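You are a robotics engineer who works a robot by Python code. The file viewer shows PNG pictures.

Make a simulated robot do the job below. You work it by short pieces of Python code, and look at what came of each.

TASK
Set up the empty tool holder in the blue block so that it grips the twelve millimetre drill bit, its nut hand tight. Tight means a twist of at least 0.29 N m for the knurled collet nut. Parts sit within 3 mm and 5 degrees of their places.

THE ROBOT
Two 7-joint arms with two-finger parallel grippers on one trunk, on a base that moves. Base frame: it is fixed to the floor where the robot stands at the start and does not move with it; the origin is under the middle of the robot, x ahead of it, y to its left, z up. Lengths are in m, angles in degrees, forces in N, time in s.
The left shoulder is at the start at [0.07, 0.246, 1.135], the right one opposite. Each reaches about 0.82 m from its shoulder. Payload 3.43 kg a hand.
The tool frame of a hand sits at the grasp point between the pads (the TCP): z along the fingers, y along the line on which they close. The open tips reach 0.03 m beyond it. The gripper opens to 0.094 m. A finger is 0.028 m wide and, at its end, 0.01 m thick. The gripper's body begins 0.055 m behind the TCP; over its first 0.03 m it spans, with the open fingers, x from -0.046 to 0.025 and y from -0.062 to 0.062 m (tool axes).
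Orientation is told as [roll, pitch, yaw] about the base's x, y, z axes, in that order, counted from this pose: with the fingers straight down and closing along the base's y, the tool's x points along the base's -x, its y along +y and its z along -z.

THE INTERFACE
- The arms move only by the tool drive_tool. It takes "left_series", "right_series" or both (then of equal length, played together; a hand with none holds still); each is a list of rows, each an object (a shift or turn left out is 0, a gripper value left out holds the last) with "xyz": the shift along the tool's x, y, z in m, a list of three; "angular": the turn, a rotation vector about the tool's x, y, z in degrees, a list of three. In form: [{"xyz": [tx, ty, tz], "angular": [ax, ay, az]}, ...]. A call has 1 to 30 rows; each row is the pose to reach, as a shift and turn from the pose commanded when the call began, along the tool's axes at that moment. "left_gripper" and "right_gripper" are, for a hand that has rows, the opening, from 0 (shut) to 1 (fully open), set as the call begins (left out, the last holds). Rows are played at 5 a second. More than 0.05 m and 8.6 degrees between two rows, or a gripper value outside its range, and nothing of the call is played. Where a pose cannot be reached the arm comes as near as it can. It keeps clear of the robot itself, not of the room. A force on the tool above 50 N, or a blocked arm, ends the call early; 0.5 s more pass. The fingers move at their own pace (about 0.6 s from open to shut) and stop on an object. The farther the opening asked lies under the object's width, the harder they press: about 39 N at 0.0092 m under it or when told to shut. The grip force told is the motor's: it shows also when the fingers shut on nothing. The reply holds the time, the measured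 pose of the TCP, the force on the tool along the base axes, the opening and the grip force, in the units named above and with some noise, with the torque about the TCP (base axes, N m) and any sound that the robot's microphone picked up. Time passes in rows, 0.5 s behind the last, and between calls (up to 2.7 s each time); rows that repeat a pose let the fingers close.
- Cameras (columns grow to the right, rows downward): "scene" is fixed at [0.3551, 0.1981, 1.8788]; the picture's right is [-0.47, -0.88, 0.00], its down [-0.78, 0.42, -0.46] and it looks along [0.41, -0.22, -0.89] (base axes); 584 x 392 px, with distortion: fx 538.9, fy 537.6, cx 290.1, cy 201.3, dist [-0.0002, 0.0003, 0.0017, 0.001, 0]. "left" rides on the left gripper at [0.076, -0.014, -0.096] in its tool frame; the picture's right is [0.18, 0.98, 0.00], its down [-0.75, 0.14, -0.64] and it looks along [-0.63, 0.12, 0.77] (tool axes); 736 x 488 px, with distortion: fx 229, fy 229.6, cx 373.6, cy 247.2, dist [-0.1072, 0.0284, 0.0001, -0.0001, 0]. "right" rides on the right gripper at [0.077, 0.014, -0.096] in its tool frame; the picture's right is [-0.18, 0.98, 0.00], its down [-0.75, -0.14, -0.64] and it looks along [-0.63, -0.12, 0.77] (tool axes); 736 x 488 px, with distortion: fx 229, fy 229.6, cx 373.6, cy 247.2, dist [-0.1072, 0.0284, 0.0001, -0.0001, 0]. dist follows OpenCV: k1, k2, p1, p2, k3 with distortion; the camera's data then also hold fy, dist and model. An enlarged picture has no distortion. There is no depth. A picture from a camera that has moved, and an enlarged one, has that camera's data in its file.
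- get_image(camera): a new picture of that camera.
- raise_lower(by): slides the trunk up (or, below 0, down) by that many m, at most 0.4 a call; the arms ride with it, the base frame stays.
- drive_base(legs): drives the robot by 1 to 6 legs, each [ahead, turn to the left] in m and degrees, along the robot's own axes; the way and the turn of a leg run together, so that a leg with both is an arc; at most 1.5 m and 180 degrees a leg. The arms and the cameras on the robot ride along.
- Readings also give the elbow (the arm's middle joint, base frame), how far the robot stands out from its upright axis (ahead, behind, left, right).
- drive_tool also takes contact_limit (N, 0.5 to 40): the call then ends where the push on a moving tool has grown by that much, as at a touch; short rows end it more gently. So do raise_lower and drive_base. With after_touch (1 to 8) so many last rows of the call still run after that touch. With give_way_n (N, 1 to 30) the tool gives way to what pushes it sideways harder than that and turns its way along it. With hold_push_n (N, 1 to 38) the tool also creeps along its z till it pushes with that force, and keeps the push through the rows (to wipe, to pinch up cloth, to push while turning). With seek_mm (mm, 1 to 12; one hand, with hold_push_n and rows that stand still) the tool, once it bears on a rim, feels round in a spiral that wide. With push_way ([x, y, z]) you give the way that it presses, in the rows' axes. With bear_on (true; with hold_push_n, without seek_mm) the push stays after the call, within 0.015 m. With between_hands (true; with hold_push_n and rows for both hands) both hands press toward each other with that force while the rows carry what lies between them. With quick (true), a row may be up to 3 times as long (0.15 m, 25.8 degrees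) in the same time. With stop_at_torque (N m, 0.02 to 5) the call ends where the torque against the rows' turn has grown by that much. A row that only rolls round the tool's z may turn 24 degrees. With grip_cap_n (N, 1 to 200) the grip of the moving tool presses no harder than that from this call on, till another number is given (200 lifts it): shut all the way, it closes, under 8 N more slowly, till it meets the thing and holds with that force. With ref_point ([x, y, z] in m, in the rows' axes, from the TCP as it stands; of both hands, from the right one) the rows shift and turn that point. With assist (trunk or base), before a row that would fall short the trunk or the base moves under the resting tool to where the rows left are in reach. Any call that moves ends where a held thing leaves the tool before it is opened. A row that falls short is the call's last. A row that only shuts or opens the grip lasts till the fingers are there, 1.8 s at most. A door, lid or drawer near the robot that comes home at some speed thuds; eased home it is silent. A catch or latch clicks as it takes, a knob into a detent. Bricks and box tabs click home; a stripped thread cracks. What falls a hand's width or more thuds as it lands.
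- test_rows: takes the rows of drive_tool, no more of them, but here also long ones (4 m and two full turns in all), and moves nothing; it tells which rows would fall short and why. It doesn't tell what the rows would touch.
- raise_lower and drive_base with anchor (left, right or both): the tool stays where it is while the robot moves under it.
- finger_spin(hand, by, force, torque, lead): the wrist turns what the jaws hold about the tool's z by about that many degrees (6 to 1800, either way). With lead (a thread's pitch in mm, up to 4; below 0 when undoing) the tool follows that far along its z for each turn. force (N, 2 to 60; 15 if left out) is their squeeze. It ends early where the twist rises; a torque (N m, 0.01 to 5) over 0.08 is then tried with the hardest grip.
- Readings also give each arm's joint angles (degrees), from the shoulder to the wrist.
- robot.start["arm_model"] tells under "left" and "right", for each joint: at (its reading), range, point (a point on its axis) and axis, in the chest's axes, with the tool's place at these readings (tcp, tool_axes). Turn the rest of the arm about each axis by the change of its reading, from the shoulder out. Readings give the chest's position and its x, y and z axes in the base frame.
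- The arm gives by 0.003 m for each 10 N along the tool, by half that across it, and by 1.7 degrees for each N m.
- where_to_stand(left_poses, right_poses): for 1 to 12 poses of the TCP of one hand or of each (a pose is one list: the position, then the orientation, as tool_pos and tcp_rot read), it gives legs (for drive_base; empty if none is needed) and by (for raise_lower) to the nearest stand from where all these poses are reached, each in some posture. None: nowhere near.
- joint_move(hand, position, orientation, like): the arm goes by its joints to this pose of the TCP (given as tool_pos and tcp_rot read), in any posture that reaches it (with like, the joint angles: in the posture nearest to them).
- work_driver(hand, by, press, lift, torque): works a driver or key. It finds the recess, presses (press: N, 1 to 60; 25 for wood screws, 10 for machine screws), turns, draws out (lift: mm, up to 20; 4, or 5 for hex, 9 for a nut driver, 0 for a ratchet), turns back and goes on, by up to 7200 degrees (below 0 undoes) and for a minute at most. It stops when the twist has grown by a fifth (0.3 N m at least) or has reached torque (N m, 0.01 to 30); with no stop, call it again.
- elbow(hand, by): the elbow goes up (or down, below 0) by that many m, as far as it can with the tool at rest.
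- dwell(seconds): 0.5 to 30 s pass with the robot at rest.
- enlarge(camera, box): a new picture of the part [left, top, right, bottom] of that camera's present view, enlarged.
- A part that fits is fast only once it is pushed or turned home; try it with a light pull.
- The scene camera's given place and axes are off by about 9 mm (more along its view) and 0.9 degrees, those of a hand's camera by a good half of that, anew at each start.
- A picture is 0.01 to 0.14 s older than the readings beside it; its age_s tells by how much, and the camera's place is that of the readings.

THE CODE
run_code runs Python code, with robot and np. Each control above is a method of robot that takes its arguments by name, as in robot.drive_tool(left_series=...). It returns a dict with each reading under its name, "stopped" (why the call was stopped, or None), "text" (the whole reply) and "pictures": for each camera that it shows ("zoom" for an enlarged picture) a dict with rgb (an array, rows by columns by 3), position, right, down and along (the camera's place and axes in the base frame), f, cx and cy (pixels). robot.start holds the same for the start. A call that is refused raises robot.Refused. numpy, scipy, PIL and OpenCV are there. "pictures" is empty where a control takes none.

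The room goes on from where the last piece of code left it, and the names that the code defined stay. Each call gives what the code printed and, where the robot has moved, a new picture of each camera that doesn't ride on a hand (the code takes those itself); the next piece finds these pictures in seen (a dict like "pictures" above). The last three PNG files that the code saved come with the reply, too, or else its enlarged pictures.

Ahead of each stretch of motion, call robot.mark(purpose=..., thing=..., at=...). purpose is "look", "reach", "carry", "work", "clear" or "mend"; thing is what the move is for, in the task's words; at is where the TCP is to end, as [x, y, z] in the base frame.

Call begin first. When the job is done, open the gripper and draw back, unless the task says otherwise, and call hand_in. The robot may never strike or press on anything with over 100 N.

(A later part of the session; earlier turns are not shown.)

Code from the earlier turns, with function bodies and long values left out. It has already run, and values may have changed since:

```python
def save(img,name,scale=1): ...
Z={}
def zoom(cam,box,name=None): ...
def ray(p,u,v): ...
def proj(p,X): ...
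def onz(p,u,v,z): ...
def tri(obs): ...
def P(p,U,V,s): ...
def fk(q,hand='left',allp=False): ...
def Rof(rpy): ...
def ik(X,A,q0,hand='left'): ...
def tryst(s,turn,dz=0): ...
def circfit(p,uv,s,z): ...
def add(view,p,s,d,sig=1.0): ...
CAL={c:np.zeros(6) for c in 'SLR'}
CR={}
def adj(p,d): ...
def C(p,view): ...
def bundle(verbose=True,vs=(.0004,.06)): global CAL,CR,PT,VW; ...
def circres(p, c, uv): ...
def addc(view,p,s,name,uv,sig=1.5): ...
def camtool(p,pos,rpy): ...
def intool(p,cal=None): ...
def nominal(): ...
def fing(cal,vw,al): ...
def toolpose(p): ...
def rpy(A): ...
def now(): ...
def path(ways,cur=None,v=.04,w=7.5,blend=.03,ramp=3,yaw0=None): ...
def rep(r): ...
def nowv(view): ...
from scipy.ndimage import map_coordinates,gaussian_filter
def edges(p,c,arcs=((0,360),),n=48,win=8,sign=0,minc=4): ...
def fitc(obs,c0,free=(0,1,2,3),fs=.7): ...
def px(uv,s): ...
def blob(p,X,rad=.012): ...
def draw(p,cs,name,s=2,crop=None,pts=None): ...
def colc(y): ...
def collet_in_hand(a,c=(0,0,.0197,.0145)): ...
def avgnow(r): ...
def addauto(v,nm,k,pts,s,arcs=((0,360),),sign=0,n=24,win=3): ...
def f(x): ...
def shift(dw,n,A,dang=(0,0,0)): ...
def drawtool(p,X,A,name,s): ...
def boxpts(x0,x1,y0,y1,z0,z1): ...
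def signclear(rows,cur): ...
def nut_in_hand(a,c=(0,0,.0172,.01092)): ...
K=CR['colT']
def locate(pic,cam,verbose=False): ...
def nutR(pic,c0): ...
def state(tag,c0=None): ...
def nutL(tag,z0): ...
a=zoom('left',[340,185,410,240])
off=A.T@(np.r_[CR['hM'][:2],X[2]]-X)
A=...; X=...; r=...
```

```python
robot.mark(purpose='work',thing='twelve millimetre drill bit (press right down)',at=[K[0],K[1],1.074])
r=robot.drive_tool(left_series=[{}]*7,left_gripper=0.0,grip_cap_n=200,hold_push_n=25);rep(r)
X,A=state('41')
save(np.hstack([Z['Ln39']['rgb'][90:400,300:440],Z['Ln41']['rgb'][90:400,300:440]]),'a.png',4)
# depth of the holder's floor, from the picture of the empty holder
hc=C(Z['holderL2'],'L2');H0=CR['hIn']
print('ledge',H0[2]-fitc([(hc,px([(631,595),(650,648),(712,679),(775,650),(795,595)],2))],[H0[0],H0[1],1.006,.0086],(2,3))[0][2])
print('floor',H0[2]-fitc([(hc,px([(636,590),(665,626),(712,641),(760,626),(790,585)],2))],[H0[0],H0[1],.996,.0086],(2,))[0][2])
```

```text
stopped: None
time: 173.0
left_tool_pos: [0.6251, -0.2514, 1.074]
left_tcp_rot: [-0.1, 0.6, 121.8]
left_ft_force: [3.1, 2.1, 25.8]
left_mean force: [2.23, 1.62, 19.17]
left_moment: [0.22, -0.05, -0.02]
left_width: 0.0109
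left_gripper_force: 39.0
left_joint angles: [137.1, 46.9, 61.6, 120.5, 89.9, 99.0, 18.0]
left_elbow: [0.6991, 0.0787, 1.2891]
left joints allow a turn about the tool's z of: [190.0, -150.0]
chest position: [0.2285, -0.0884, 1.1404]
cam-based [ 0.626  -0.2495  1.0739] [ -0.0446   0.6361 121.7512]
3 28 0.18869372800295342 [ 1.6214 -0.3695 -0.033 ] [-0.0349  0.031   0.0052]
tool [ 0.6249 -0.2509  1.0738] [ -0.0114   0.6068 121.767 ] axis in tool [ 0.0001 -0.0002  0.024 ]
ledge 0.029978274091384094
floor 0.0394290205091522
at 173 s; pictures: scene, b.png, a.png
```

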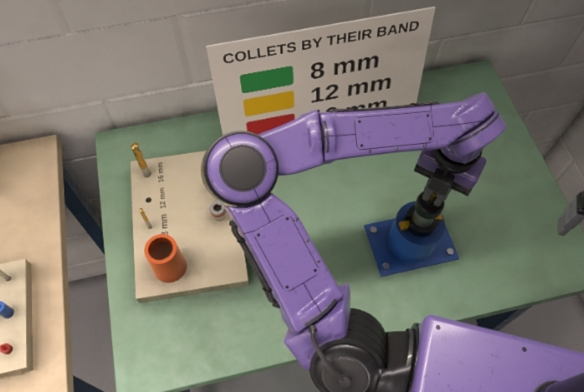

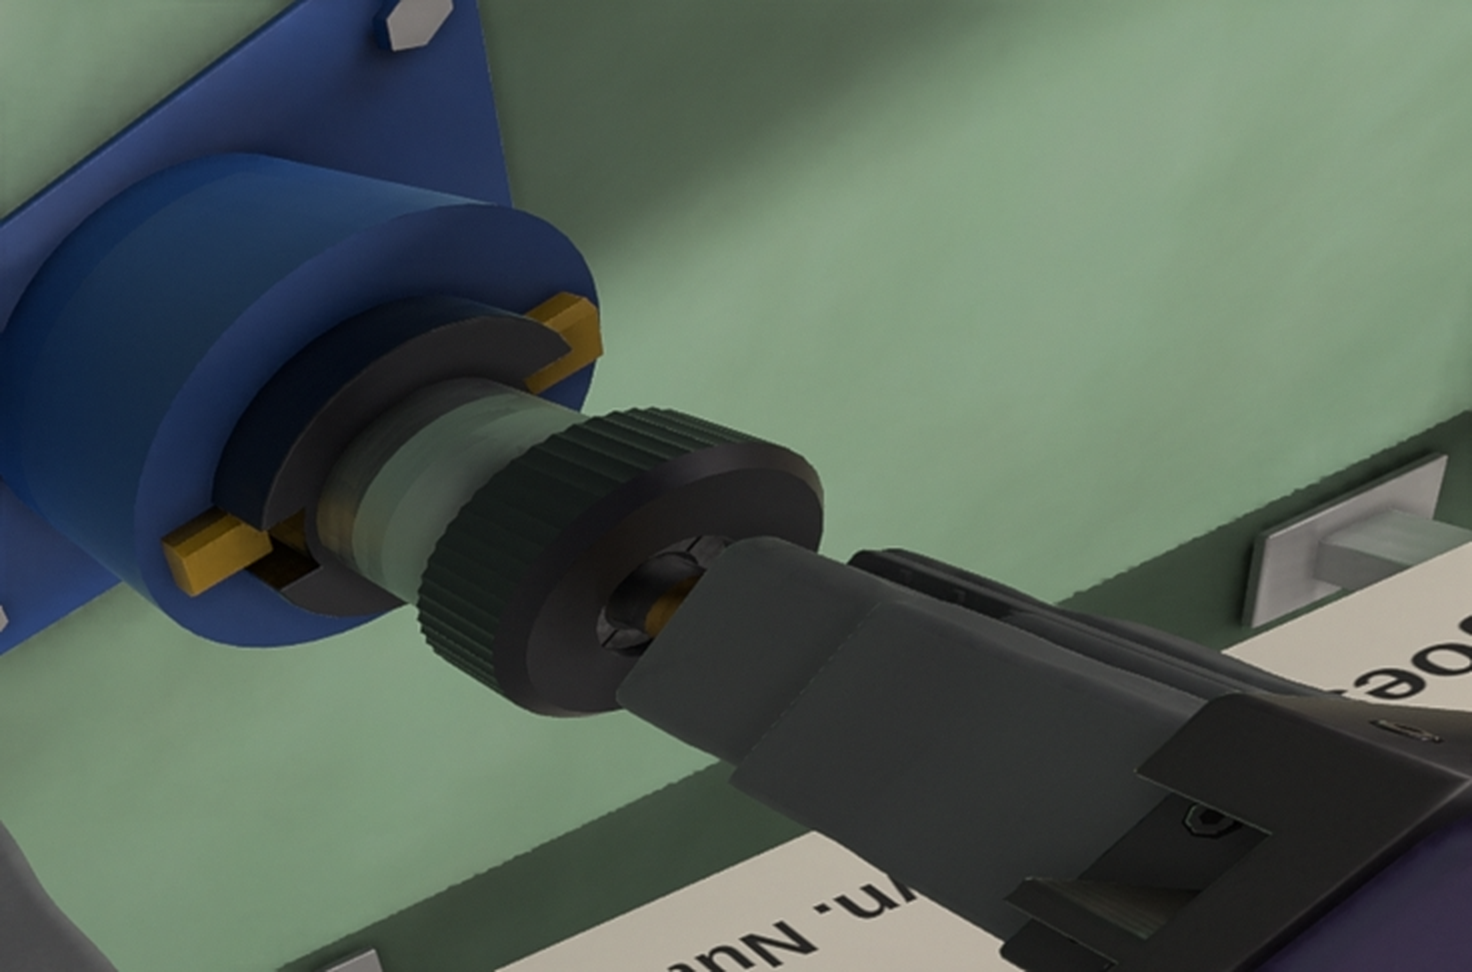

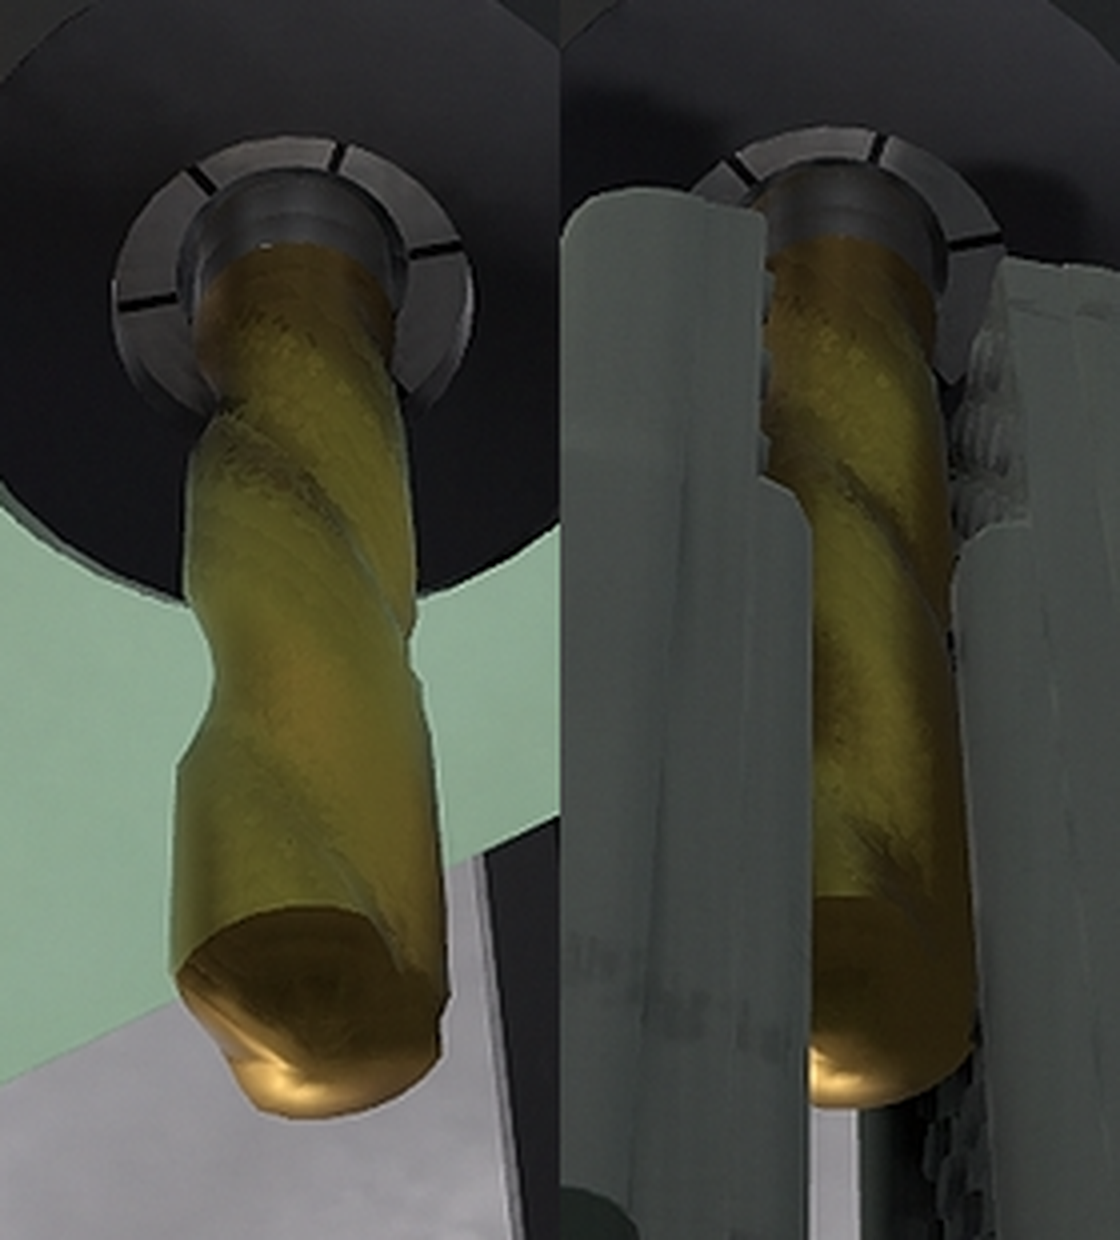

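```python
rows=[{'xyz':[0,0,-.003]},{'xyz':[0,0,-.005]},{'xyz':[0,0,-.006]}]+path([[X[0],X[1],1.165,121.8],[0.60,-0.25,1.205,121.8]],cur=(X,A),v=.03,blend=.02)
t=robot.test_rows(left_series=rows)['text'];print(t)
if 'every row' in t:
    robot.mark(purpose='clear',thing='twelve millimetre drill bit',at=[0.60,-0.25,1.197])
    r=robot.drive_tool(left_series=rows,left_gripper=1.0);rep(r)
    b=zoom('right',[490,80,720,235],'R42');p=adj(b,CAL['R']+locate(b,'R'))
    draw(p,[[K[0],K[1],1.090,.006],[K[0],K[1],1.094,.0002],[K[0],K[1],1.0252,.0109],[K[0],K[1],.9562,.0312]],'a.png',2)
    c=zoom('left',[260,40,490,250]);save(c['rgb'],'b.png',2)
    Lf=robot.get_image(camera='left')['pictures']['left'];s_=zoom('scene',[110,130,260,310]);save(s_['rgb'],'c.png',1.5)
```

```text
every row is in reach
stopped: None
time: 175.5
left_tool_pos: [0.6017, -0.2526, 1.1944]
left_tcp_rot: [0.1, -0.5, 121.9]
left_ft_force: [-0.1, 0.1, 1.0]
left_moment: [0.02, -0.03, -0.02]
left_width: 0.0933
left_gripper_force: 0.1
left_joint angles: [148.1, 40.6, 67.1, 108.7, 96.7, 116.7, 6.7]
left_elbow: [0.6625, 0.0754, 1.3377]
left joints allow a turn about the tool's z of: [170.0, -170.0]
chest position: [0.2299, -0.0895, 1.1406]
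cam-based [ 0.6005 -0.2534  1.1961] [  0.1033  -0.5602 121.8366]
at 176 s; pictures: scene, a.png, b.png, c.png
```

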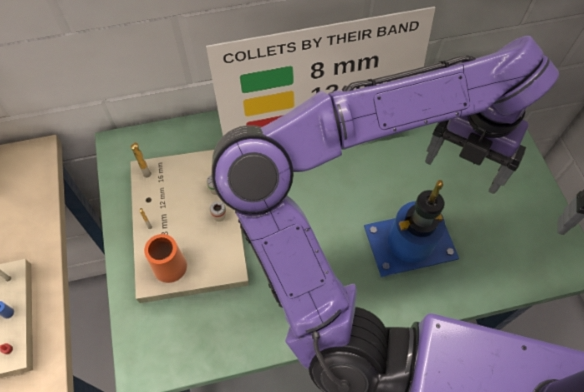

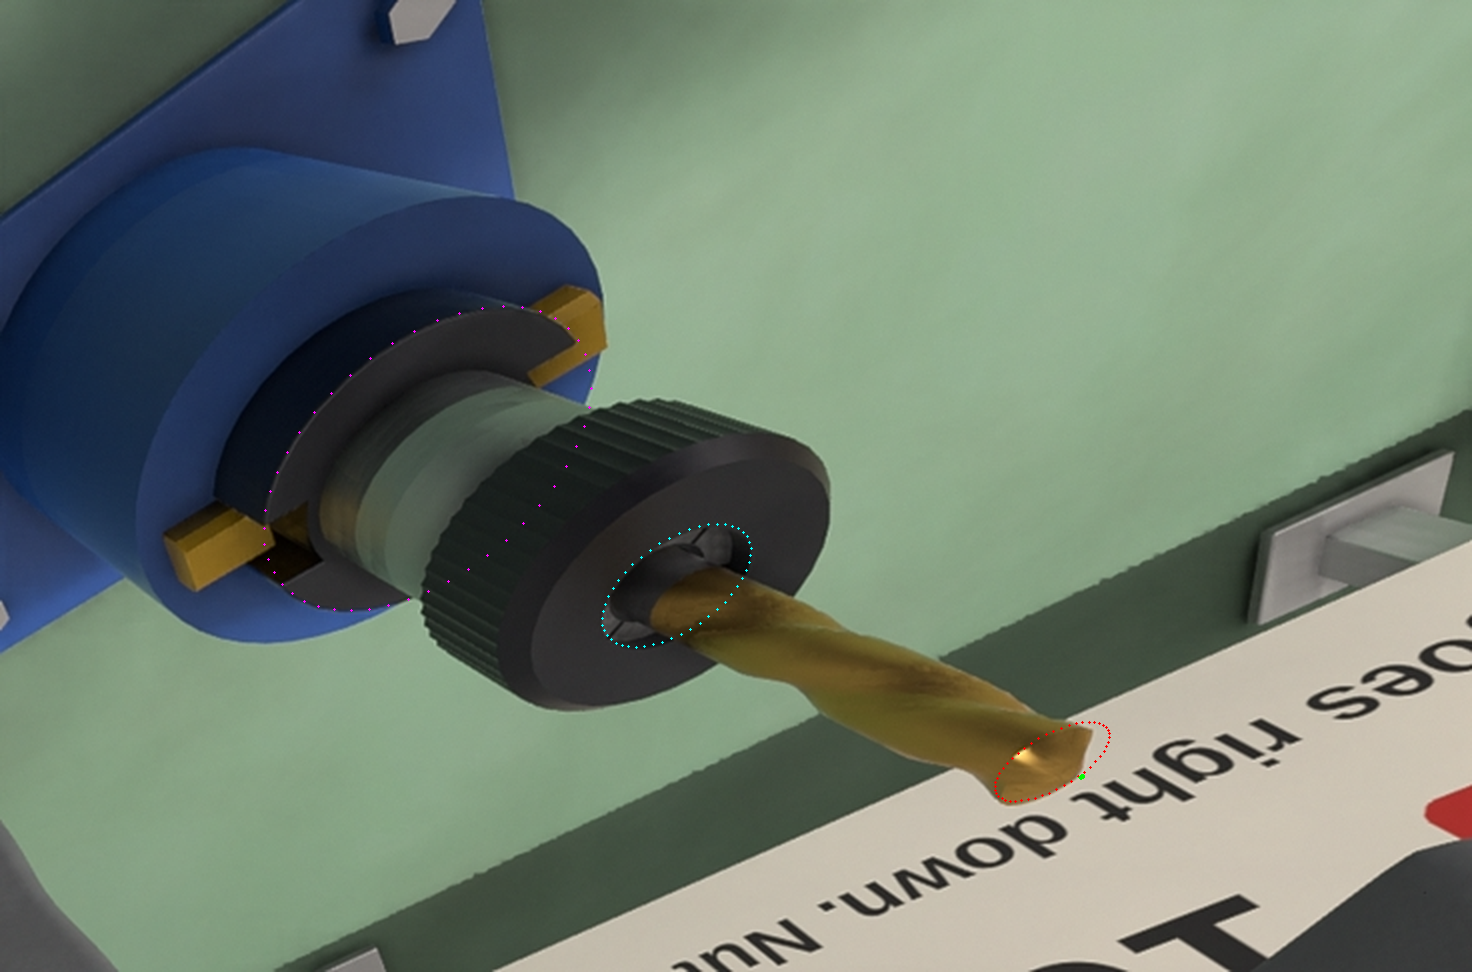

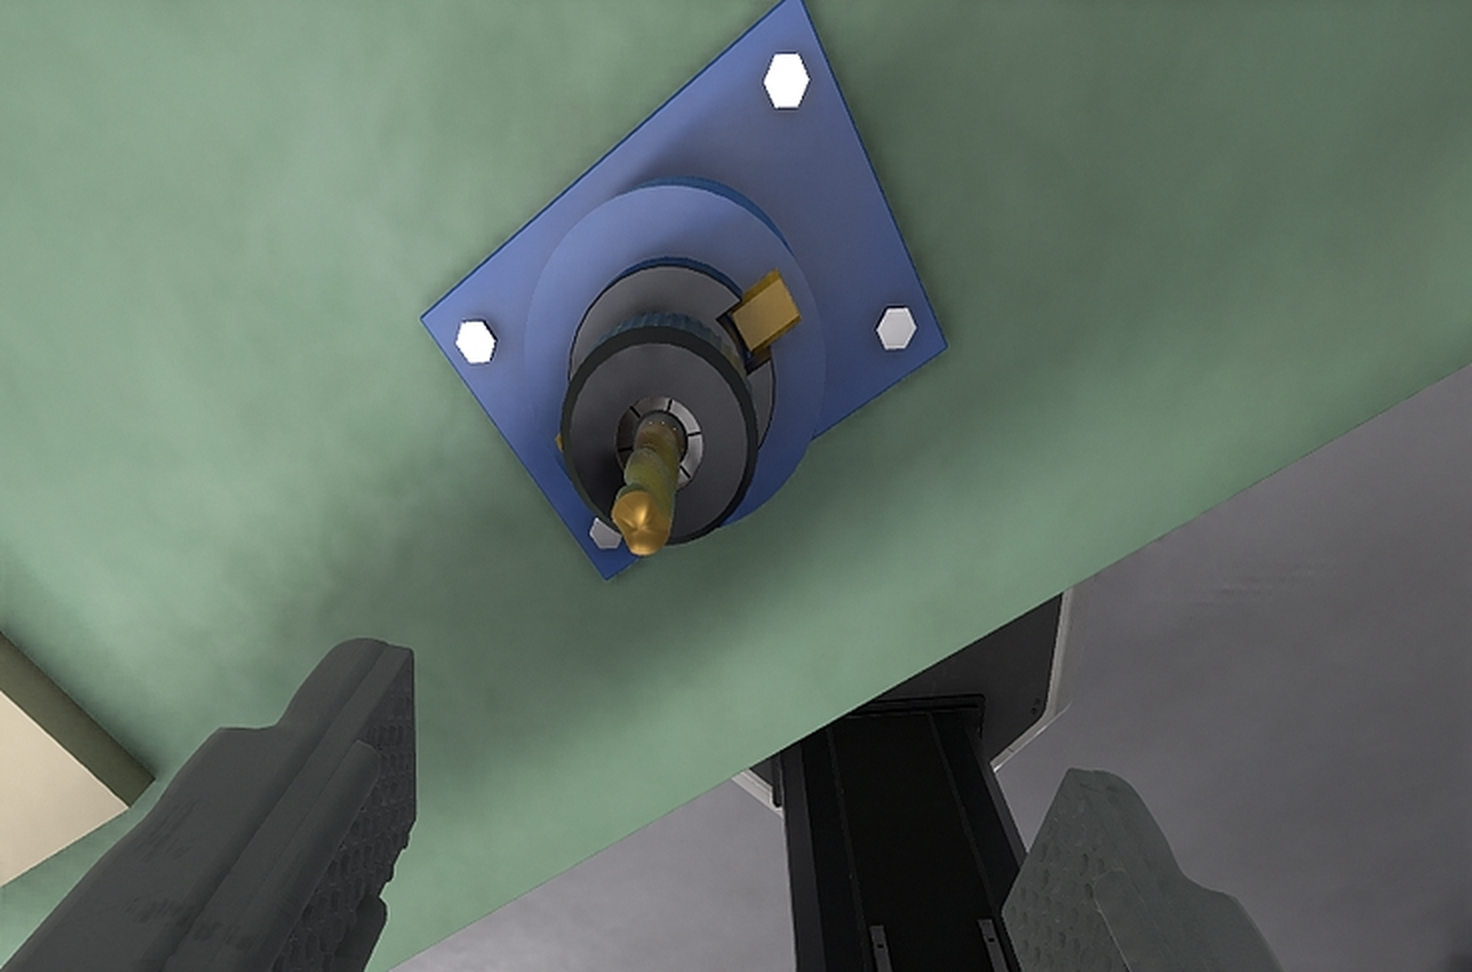

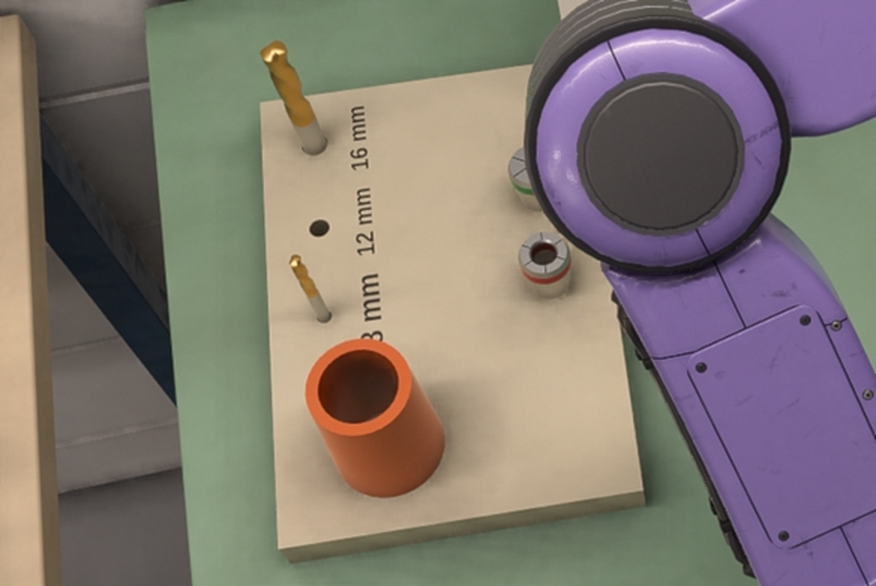

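Request:
hand_in()

```text
Handed in.
```

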